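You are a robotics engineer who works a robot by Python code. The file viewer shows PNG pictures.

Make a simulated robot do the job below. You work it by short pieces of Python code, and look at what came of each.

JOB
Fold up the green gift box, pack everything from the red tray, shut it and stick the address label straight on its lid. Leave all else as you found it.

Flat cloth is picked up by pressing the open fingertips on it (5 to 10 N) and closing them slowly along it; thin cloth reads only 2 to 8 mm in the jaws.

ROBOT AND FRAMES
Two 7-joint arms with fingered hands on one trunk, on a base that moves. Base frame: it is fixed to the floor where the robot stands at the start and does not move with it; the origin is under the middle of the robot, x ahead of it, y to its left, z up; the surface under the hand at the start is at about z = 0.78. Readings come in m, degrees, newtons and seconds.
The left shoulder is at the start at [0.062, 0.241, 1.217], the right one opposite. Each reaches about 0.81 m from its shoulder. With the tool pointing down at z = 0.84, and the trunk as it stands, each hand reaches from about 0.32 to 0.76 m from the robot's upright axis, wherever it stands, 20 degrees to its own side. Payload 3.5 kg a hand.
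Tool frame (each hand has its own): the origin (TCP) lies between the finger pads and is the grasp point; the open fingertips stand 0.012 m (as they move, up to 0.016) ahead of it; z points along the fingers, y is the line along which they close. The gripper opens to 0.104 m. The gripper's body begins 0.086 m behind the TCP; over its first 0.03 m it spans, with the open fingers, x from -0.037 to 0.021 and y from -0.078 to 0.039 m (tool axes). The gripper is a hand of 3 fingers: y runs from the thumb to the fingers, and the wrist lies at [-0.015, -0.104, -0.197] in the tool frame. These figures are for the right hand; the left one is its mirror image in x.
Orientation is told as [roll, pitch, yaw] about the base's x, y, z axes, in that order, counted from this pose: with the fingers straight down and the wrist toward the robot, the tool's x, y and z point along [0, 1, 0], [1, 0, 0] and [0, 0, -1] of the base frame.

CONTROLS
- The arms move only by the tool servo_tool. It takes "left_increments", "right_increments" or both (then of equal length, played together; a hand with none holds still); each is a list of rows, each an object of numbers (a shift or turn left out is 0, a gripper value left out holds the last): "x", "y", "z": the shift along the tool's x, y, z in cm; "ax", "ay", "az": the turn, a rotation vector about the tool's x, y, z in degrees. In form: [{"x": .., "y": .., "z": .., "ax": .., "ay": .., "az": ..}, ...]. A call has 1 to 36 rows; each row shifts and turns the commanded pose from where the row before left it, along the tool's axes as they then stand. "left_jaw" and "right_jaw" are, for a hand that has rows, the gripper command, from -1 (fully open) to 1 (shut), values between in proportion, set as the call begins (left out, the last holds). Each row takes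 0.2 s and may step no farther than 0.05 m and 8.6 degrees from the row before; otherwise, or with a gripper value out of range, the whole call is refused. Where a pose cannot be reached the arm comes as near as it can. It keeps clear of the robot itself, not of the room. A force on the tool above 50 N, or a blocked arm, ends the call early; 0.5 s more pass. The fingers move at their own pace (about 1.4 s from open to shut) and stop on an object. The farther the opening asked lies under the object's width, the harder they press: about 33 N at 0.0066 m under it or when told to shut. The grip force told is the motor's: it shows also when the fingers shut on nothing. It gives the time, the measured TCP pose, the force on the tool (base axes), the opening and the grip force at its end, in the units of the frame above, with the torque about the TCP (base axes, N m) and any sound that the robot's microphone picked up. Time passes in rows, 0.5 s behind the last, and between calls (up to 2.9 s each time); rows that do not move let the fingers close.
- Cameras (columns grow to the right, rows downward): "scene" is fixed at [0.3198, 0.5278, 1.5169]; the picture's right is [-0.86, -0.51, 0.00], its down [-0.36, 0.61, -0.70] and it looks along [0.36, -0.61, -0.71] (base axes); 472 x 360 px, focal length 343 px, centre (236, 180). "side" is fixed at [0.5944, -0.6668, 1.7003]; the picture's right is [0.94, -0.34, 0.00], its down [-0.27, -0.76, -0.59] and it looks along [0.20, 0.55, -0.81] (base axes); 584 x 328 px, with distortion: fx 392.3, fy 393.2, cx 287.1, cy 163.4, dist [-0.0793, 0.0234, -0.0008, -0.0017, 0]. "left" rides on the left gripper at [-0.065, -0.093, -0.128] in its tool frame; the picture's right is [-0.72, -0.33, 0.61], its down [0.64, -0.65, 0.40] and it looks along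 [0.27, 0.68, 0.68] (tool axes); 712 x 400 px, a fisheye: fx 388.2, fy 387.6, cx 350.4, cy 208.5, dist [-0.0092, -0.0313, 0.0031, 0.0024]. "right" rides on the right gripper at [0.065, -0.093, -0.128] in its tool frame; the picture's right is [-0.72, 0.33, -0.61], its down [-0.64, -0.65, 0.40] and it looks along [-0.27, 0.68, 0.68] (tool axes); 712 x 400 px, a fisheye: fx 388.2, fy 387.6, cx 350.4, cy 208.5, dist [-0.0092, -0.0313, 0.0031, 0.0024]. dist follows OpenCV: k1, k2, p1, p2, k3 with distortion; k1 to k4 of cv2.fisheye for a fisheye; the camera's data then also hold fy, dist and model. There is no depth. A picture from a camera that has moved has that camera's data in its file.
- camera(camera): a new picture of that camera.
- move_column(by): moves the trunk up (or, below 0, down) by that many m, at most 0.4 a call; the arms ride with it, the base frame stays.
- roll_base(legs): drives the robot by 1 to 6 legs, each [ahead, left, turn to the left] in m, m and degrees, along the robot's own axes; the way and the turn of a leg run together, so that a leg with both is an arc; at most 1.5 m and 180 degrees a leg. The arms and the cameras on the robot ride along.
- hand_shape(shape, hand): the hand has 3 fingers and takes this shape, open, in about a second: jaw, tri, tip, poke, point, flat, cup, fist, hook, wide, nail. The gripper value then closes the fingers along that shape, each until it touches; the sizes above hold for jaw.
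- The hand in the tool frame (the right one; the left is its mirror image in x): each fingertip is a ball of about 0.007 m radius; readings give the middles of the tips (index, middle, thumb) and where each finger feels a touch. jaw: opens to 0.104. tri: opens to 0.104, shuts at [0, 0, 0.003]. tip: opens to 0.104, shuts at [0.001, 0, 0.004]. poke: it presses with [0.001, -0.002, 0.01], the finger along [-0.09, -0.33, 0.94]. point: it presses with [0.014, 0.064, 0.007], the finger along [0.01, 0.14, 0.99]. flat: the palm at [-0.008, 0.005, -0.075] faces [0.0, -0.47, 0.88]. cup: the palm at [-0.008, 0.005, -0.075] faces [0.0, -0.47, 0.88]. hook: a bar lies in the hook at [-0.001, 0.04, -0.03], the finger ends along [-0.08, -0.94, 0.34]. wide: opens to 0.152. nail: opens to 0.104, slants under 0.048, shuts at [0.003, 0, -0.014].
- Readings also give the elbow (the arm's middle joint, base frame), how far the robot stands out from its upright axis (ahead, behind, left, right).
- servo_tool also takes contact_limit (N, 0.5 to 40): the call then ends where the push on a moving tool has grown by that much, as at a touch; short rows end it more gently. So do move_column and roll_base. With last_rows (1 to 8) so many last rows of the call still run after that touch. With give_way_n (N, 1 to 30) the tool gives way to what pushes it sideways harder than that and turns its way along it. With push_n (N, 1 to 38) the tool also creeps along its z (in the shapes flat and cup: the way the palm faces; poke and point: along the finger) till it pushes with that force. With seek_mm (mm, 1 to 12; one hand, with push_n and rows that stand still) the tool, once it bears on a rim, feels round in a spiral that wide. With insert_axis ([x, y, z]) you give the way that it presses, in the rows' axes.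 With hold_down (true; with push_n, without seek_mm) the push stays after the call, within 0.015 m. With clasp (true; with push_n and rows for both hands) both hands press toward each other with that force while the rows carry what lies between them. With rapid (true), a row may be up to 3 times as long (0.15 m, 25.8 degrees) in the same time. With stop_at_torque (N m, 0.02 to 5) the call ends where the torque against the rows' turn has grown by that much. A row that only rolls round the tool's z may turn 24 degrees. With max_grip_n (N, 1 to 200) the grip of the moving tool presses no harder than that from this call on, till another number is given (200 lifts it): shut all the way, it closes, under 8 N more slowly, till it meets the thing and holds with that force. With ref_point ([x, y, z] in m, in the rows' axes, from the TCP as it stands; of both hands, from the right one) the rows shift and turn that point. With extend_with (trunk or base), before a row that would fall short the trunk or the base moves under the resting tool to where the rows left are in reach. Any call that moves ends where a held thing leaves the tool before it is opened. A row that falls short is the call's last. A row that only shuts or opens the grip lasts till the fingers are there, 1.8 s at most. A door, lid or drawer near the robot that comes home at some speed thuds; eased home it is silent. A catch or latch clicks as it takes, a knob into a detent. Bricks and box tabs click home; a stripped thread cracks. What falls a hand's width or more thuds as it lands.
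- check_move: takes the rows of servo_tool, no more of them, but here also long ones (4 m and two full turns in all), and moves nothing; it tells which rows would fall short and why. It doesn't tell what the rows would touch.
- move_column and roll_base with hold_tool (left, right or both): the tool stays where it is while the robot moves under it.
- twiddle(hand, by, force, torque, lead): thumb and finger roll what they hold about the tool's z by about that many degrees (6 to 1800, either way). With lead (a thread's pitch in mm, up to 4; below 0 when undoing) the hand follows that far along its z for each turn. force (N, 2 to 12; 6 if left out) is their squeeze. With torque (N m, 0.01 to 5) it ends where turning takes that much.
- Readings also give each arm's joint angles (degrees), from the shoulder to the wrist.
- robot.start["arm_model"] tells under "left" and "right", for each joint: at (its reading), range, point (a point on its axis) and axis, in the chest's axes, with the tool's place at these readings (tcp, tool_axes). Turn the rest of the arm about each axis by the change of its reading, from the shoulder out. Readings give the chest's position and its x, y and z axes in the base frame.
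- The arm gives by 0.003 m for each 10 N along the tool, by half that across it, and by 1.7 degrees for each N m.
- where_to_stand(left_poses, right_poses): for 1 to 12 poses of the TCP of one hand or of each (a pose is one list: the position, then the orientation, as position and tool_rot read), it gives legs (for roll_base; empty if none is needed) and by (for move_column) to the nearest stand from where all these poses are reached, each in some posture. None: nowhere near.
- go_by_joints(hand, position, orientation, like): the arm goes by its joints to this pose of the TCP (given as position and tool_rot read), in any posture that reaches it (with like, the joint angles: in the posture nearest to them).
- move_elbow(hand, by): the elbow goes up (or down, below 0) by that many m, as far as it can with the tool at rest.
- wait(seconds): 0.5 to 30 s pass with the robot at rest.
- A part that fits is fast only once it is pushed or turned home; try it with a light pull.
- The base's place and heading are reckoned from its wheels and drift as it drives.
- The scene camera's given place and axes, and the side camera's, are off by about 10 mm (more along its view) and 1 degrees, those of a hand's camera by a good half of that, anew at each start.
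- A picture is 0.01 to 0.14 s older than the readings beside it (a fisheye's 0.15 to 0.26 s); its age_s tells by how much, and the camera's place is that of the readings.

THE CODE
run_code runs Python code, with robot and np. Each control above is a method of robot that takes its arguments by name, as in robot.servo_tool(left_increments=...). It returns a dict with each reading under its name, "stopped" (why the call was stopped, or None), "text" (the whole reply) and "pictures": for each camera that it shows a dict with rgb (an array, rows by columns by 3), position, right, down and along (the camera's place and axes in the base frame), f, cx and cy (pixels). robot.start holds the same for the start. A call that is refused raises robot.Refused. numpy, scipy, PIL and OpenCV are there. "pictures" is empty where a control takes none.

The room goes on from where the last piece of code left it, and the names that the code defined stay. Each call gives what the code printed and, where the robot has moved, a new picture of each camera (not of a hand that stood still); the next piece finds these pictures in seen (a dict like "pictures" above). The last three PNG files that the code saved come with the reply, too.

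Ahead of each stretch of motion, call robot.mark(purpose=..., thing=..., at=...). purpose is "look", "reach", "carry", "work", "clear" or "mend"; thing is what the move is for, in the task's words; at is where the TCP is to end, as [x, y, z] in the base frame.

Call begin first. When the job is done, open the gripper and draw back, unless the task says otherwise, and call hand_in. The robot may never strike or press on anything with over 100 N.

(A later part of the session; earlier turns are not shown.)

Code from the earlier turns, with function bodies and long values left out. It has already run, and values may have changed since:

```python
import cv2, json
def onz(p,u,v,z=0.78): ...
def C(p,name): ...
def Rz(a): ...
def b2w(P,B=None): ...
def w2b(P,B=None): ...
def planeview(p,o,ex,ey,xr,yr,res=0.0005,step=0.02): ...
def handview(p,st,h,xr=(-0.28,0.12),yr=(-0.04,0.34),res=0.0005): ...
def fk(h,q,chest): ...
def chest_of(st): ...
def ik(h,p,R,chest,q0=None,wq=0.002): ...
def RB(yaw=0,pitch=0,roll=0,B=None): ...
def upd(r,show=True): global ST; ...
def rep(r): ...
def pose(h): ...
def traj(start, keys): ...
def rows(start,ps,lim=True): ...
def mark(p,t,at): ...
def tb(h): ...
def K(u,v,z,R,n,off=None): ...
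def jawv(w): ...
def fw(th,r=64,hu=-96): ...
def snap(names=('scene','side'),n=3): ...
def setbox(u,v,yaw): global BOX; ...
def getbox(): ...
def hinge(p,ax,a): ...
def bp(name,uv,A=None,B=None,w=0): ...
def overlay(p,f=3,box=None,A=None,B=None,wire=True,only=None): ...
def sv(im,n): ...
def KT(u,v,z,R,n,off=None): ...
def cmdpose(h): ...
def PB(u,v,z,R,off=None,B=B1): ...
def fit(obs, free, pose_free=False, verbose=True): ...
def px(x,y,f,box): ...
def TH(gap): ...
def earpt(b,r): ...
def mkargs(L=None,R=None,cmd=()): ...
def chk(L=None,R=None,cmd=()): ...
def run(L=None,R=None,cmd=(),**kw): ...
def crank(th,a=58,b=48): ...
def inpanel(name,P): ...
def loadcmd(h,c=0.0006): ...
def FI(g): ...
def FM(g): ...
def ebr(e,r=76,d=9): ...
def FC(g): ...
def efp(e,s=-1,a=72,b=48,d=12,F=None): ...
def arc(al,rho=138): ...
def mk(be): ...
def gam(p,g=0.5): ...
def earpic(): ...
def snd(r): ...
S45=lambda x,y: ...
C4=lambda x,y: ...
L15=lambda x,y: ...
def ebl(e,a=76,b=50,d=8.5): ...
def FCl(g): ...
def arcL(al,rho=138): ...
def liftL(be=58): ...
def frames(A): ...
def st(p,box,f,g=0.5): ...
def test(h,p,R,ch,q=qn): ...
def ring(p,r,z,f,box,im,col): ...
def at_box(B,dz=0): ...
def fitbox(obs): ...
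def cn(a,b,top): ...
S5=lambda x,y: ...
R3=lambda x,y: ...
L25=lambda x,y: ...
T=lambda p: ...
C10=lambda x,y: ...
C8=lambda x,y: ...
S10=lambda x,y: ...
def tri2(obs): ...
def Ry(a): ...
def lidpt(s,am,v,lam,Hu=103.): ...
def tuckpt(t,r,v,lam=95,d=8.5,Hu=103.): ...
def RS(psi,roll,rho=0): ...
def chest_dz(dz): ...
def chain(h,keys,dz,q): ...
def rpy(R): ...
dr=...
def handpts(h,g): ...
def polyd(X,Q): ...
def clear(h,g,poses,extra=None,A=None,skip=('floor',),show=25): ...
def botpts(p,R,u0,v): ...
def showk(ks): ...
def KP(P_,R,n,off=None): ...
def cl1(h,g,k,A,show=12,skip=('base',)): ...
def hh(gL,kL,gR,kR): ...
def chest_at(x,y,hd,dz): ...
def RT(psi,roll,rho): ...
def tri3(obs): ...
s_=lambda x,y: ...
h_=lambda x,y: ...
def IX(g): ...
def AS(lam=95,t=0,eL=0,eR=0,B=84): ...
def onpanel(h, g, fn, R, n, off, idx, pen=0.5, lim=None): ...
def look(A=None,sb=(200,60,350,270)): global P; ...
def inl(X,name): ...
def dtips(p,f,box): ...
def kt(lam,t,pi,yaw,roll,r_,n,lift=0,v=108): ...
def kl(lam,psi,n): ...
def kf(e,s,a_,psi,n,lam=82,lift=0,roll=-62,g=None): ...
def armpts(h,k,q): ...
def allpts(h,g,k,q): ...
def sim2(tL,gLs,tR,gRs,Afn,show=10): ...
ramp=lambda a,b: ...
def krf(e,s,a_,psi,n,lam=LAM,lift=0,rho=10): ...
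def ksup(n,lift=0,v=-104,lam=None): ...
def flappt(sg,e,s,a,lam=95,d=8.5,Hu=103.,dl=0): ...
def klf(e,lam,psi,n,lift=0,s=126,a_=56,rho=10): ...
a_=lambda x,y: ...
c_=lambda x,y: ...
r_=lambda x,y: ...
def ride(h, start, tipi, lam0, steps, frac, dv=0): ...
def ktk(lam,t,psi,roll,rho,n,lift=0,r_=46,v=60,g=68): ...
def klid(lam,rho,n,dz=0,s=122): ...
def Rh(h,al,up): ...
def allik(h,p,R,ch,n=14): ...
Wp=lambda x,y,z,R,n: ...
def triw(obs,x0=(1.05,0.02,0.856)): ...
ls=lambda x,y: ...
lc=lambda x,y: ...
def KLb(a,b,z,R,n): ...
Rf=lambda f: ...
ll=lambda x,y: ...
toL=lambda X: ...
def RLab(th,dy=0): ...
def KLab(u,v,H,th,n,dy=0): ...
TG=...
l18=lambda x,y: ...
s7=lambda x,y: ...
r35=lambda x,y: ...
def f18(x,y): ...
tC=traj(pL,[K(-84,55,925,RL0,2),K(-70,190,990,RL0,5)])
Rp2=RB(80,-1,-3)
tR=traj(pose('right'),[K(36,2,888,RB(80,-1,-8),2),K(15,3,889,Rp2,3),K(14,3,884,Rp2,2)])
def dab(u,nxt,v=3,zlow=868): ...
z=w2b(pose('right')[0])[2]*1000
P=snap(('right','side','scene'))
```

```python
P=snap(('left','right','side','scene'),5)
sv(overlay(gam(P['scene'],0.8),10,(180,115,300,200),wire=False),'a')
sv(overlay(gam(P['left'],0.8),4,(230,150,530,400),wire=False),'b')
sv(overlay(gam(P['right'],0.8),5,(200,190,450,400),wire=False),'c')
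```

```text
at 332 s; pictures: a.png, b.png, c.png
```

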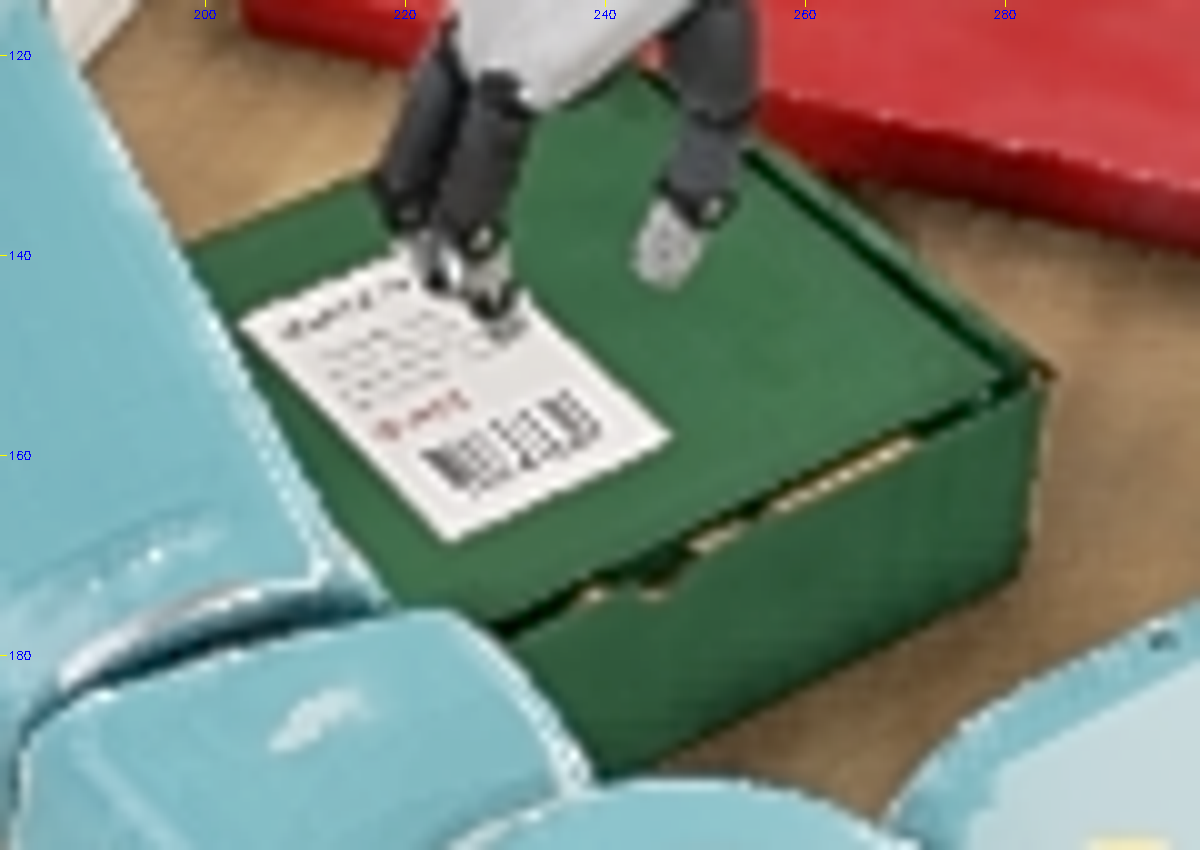

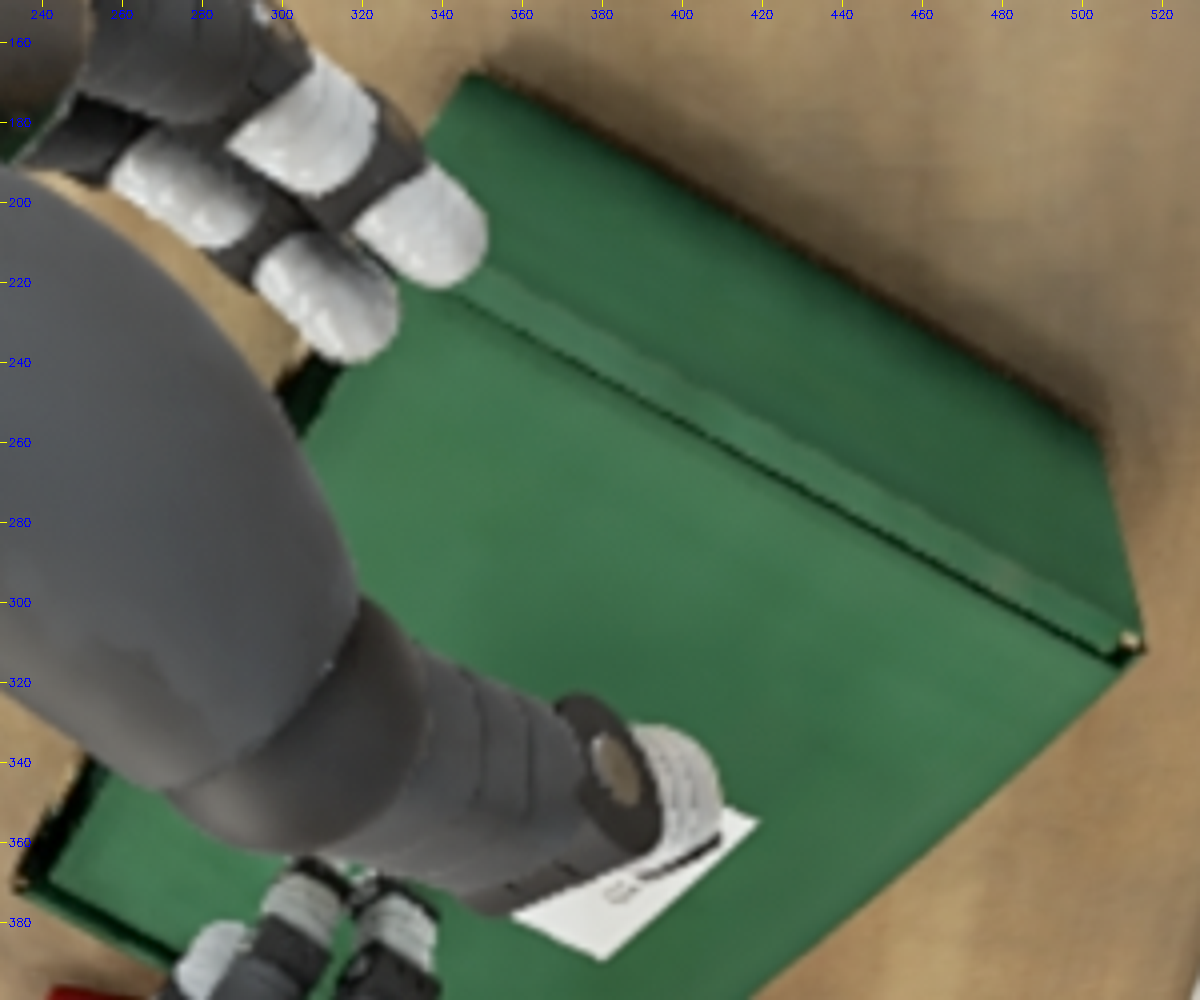

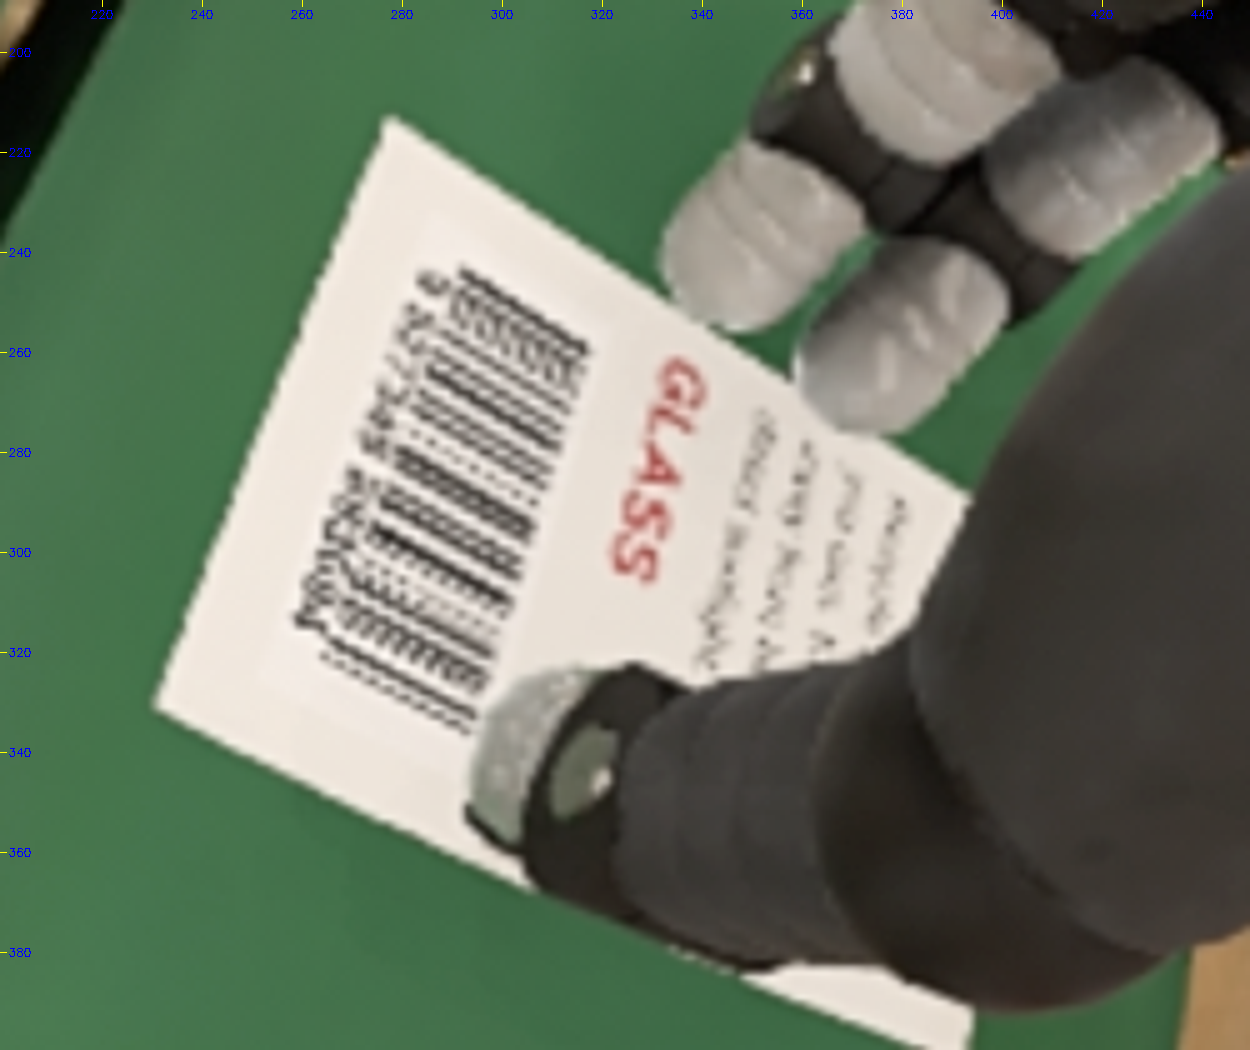

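```python
tA=traj(pose('right'),[K(5,-3,908,Rp2,3),K(36,3,886,Rp2,3)])
assert chk(None,tA+[K(36,3,874,Rp2,1)[:2]])
mark('reach','address label',tA[-1][0])
r=run(None,tA)
print(tb('right'))
r=dab(36,[(36,2,8),(32,-8,30),(24,-30,55)])
print(tb('right'))
P=snap(('right','side','scene'))
sv(overlay(gam(P['scene'],0.8),10,(180,115,300,200),wire=False),'a')
sv(overlay(gam(P['right'],0.8),1.8,(0,0,712,400),wire=False),'c')
```

```text
check: every row is in reach
t 333.8 stopped None
  left box [-70.6 189.6 990.1] rot [ 18.7  55.  178.7] F [0.1 0.2 0.1] T [-0.02, 0.0, 0.01] w 0.069 0.1 q [131, 85, -111, 107, -72, 80, -7]
  right box [ 34.    2.4 887.4] rot [-3.  -0.9 80.2] F [ 0.7 -0.7 -0.9] T [0.0, -0.02, 0.0] w 0.035 0.1 q [94, -9, -87, 59, 78, -52, 1]
   right joints allow a turn about the tool's z of : [60.0, -30.0]
[[ 32.9  28.4 883.8]
 [ 49.1  25.2 884. ]
 [ 29.1 -22.6 884. ]]
t 336.6 stopped None
  left box [-70.6 189.7 990.1] rot [ 18.7  55.  178.7] F [-0.3 -0.3 -0.4] T [-0.01, 0.0, 0.0] w 0.069 0.1 q [131, 85, -111, 107, -72, 80, -7]
  right box [ 24.5 -29.6 932.3] rot [-3.3 -1.1 79.9] F [0.4 0.5 0.2] T [0.03, 0.03, 0.0] w 0.0348 0.1 q [97, -2, -84, 73, 76, -57, 8]
   right joints allow a turn about the tool's z of : [80.0, -50.0]
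   a touch in row 4; it went on from row 5 : 
[[ 23.6  -3.7 928.8]
 [ 39.8  -6.9 929. ]
 [ 19.5 -54.7 928.8]]
at 337 s; pictures: scene, right, side, a.png, c.png
```

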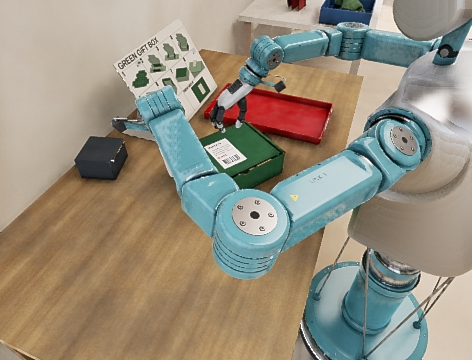

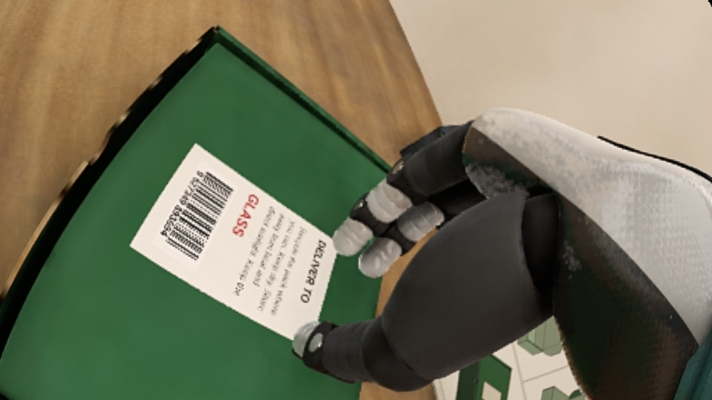

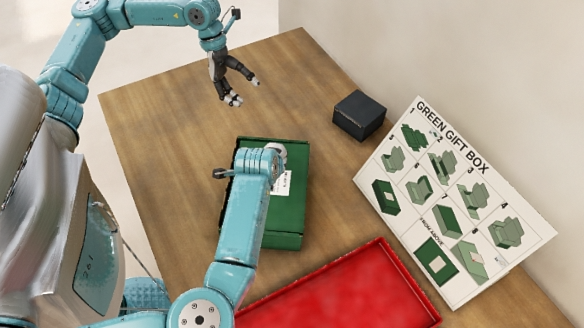

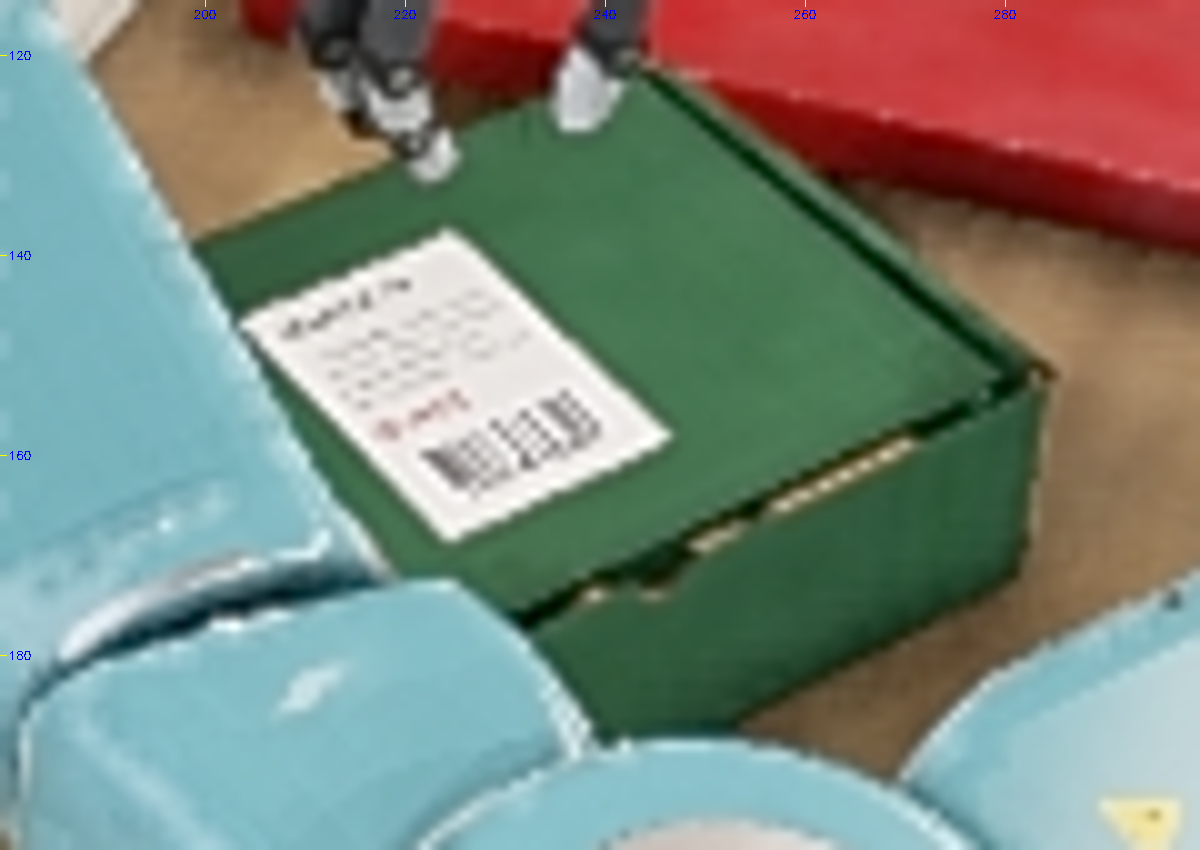

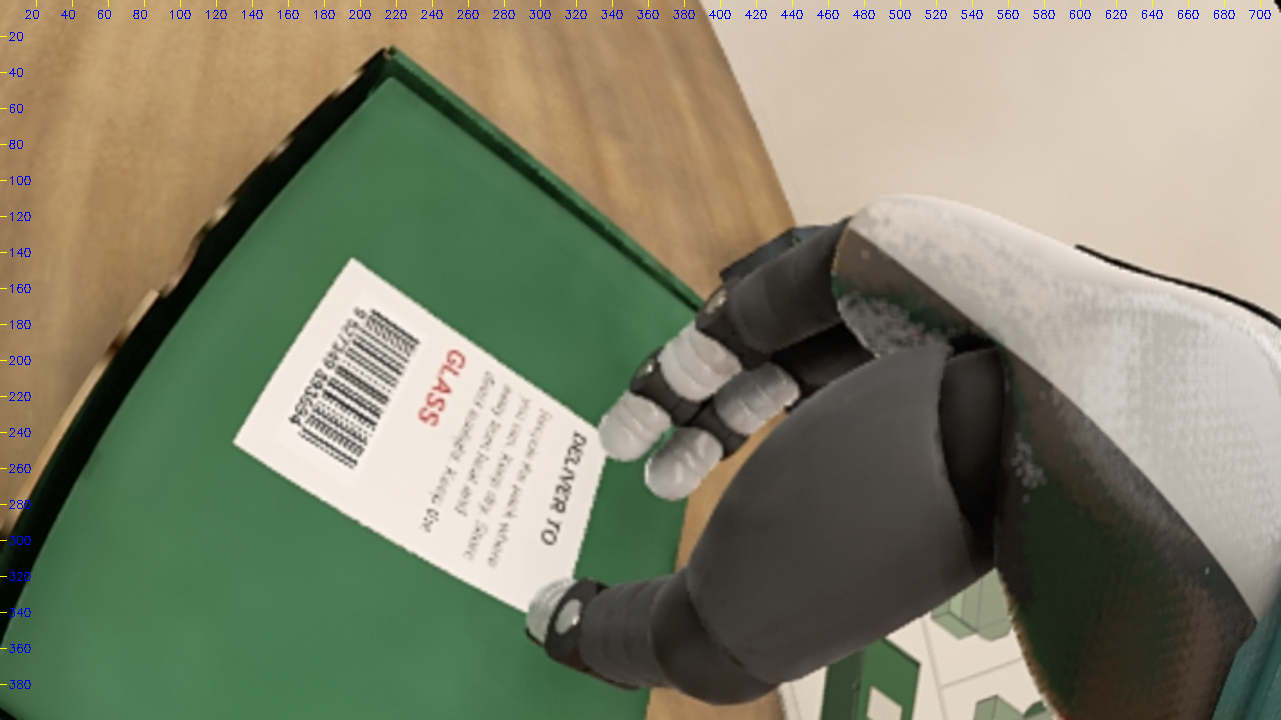

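```python
tZ=traj(pose('right'),[K(14,-75,965,RB(76,-6,-4),2),K(-15,-235,1015,RB(62,-24,-8),5)])
assert chk(None,tZ)
mark('clear','green gift box',tZ[-1][0])
r=run([pose('left')],tZ,right_jaw=-1,left_jaw=-1)
P=snap(('left','right','side','scene'),5)
sv(overlay(gam(P['side'],0.8),7,(205,120,325,260),wire=False),'a')
sv(overlay(gam(P['scene'],0.8),2.5,(0,0,472,360),wire=False),'b')
sv(overlay(gam(P['right'],0.8),1.8,(0,0,712,400),wire=False),'c')
```

```text
check: every row is in reach
t 338.5 stopped None
  left box [-70.5 189.9 989.9] rot [ 18.7  55.  178.7] F [0.6 0.6 0.1] T [0.0, 0.02, -0.02] w 0.0989 0.0 q [132, 85, -111, 107, -72, 80, -7]
  right box [ -14.3 -235.4 1015.8] rot [ -8.1 -23.9  62. ] F [0.4 0.4 1.6] T [0.04, -0.01, 0.02] w 0.1018 0.1 q [96, 46, -78, 141, 42, -64, 55]
   left joints allow a turn about the tool's z of : [210.0, -260.0]
   right joints allow a turn about the tool's z of : [100.0, -230.0]
at 338 s; pictures: scene, right, left, side, a.png, b.png, c.png
```

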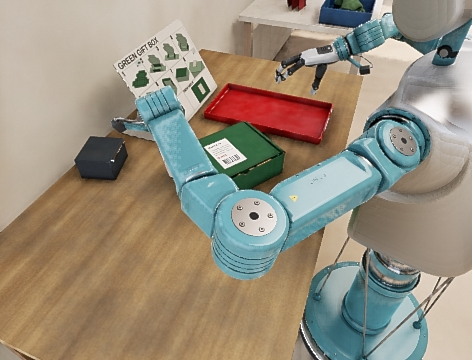

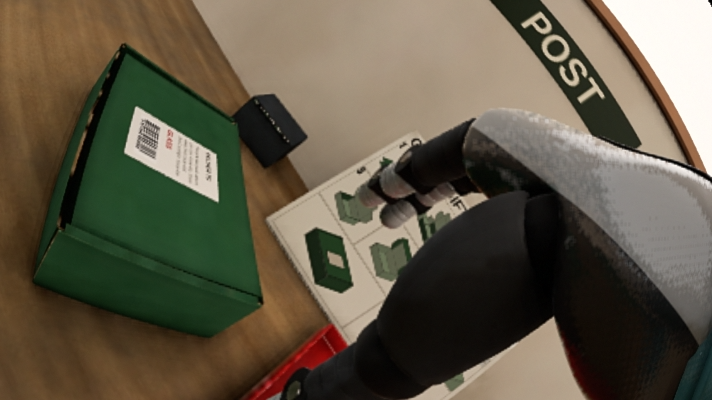

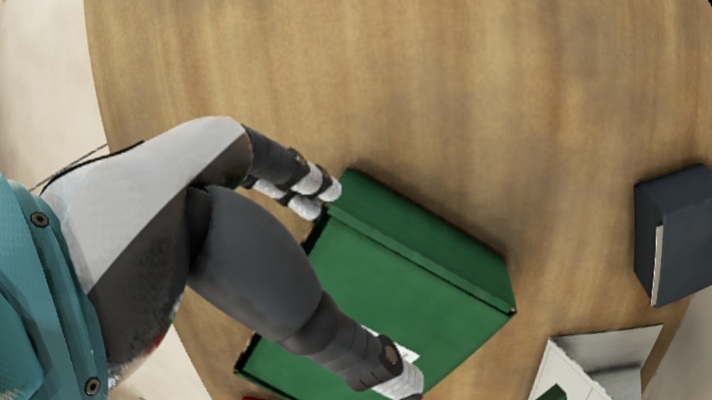

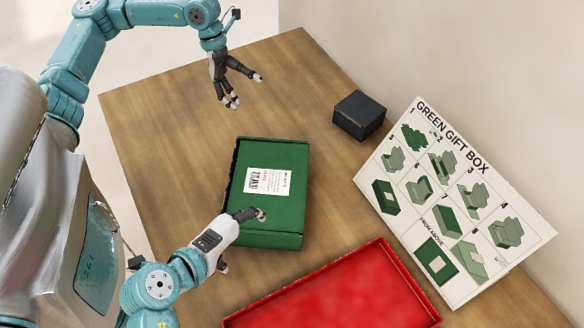

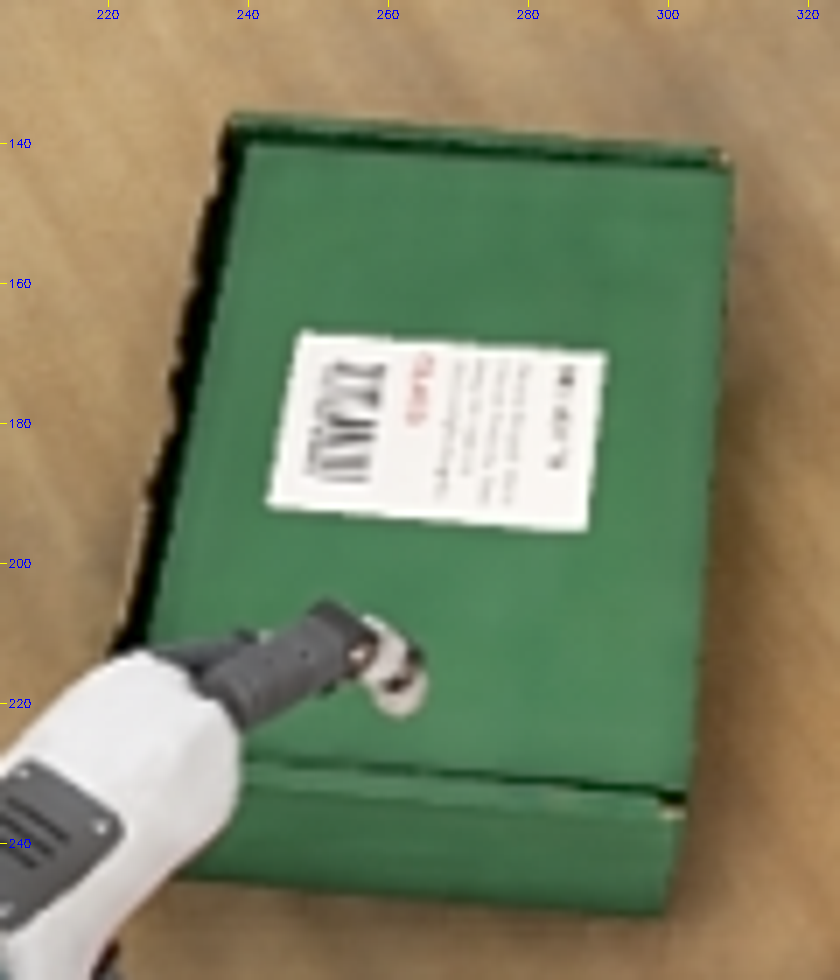

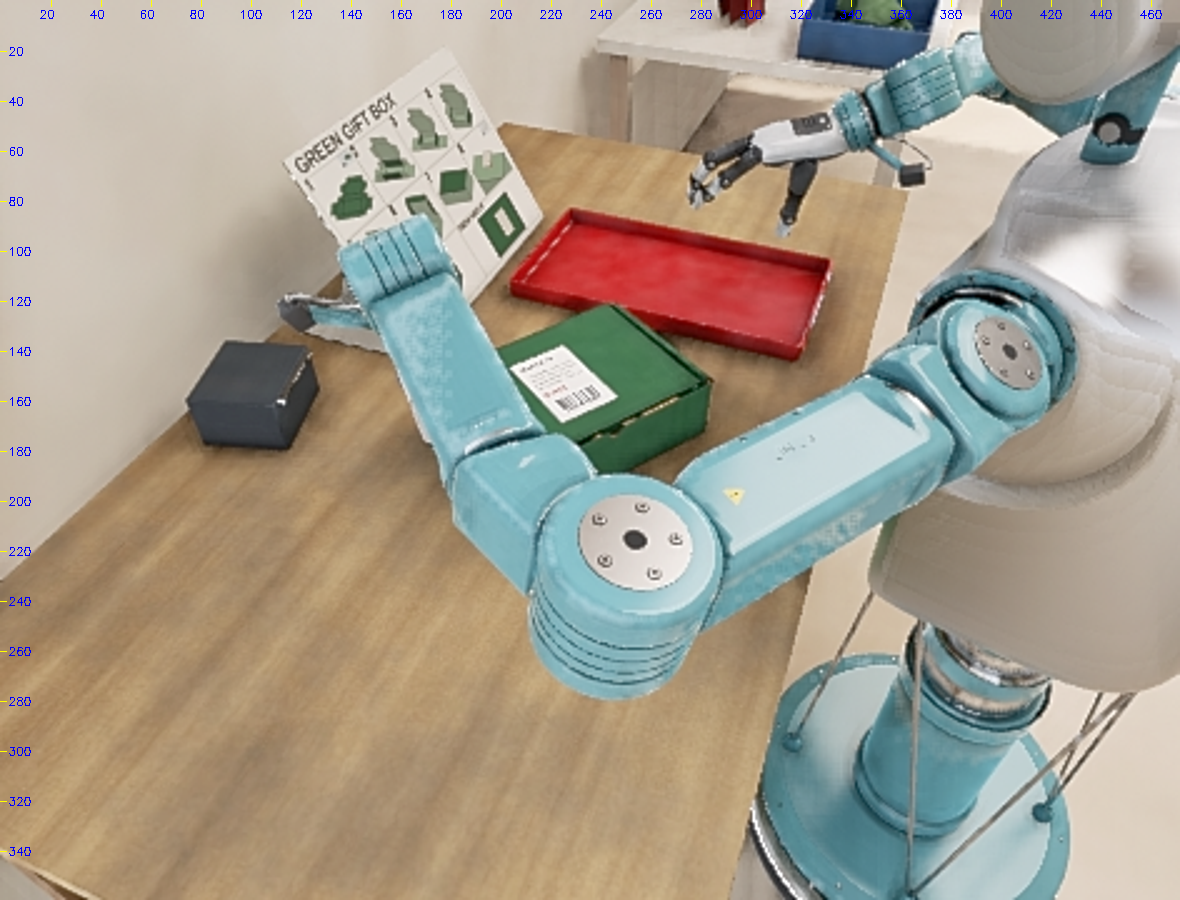

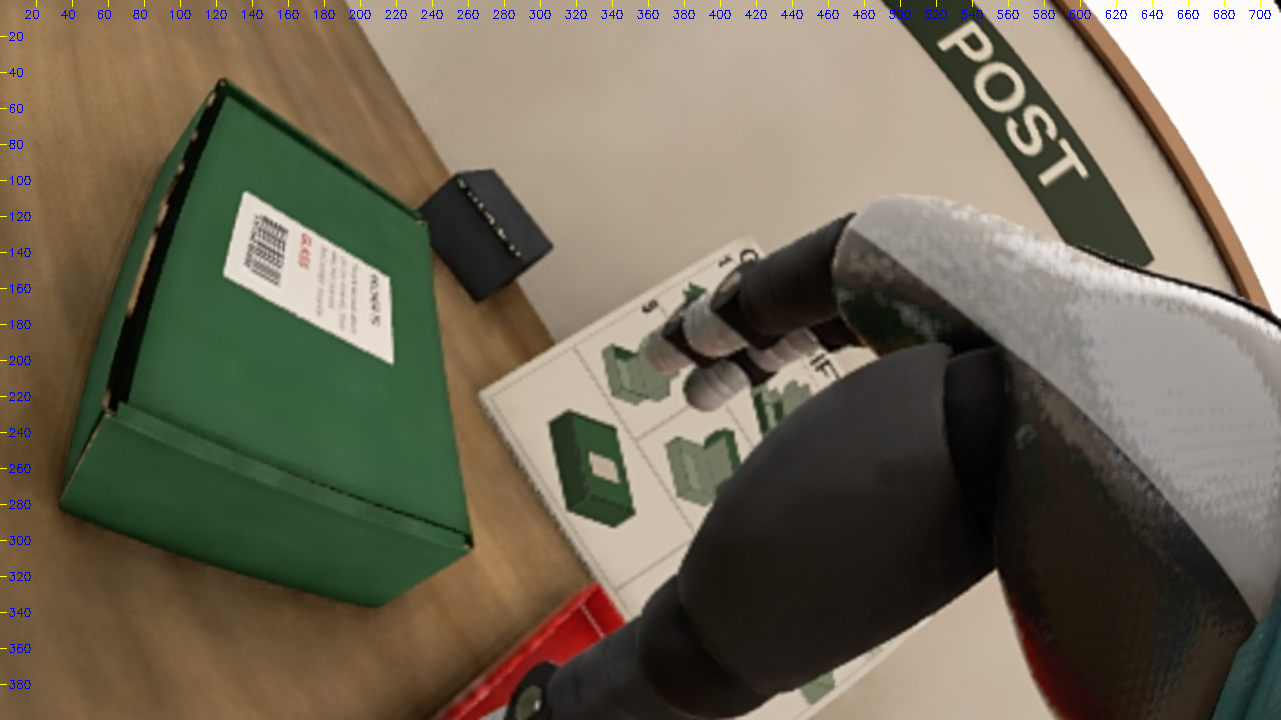

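```python
def on(x,y): return (w2b(onz(P['side'],*s7(x,y),0.865))*1000)[:2]
lab=np.array([on(301,329),on(607,352),on(588,532),on(266,505)])
lid=np.array([on(246,143),on(733,171),on(688,791),on(146,660)])
ang=lambda a,b:np.degrees(np.arctan2(*(b-a)[::-1]))
print(lab.round(1),lid.round(1))
print('label long',ang(lab[0],lab[1]),ang(lab[3],lab[2]),'short',ang(lab[2],lab[1]),ang(lab[3],lab[0]))
print('lid left',ang(lid[0],lid[1]),'back',ang(lid[2],lid[1]),'front',ang(lid[3],lid[0]))
print('label centre',lab.mean(0),'lid centre',(lid[0]+lid[2])/2)
S0=robot.start['pictures']
for c,n in (('side','a'),('scene','b')):
    a=S0[c]['rgb'].astype(float);b=P[c]['rgb'].astype(float)
    im=np.vstack([a,(a+b)/2]).astype(np.uint8)
    sv(cv2.resize(im,None,fx=1.8,fy=1.8,interpolation=cv2.INTER_CUBIC),n)
```

```text
[[-56.8  43.3]
 [ 58.1  44.2]
 [ 58.3 -34.2]
 [-57.4 -34.3]] [[ -92.1  130. ]
 [  99.5  134.9]
 [ 101.  -131.6]
 [ -88.6 -100.5]]
label long 0.4240365765802115 0.07335411385649707 short 90.1396323680408 89.52079730901258
lid left 1.467146299171352 back 90.32362045471706 front 90.8666975840582
label centre [0.52245641 4.74685793] lid centre [ 4.42436865 -0.815209  ]
at 338 s; pictures: a.png, b.png
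```

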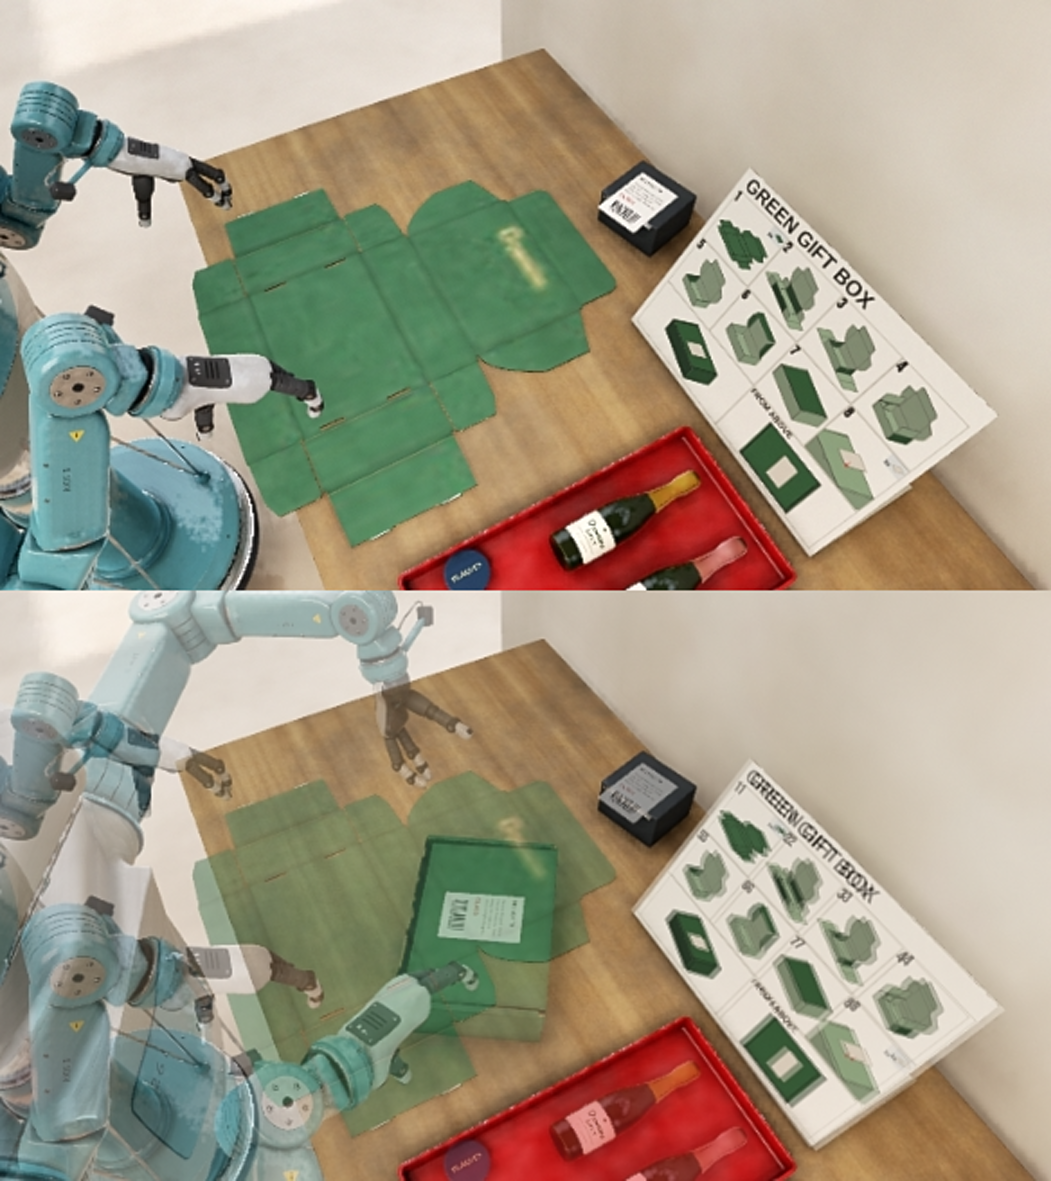

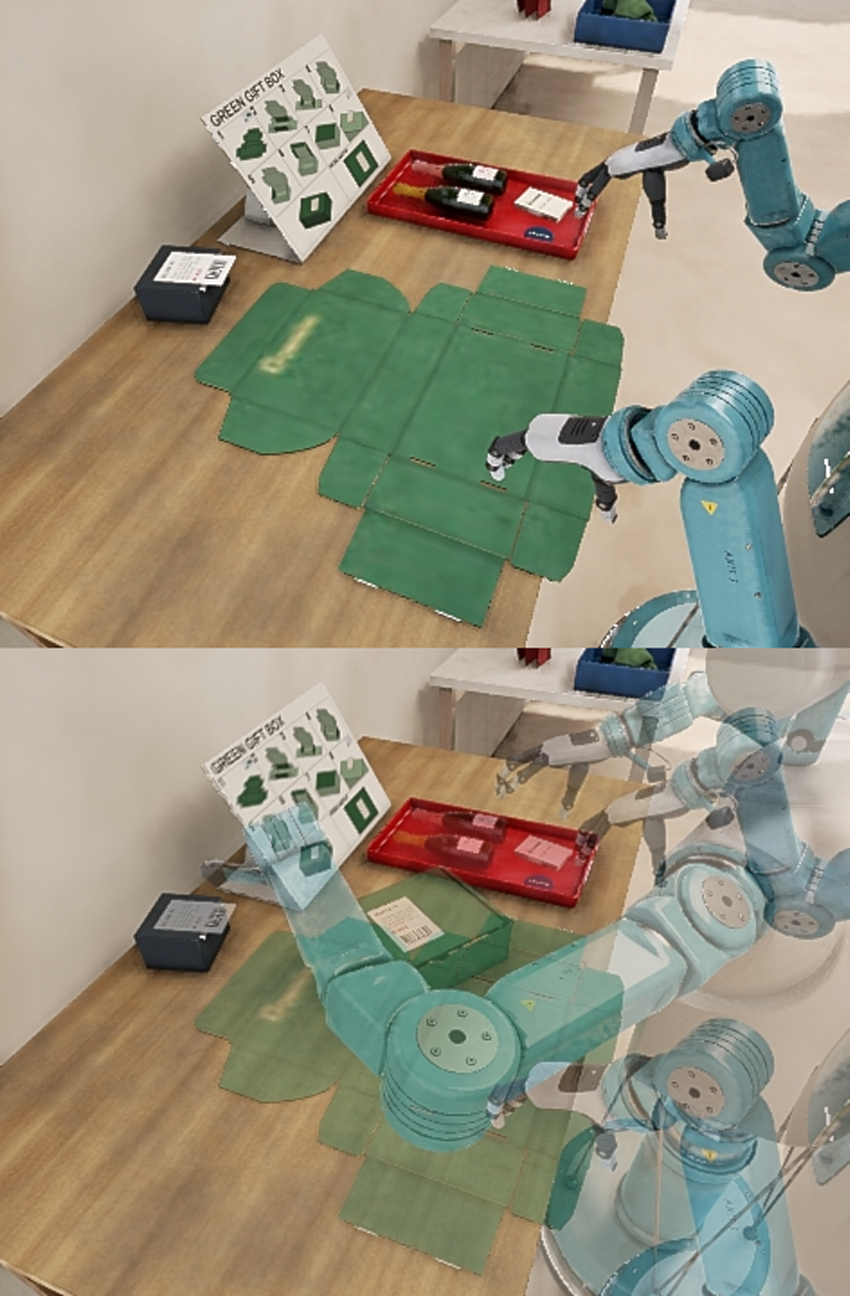

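Request:
hand_in()

```text
Handed in.
```

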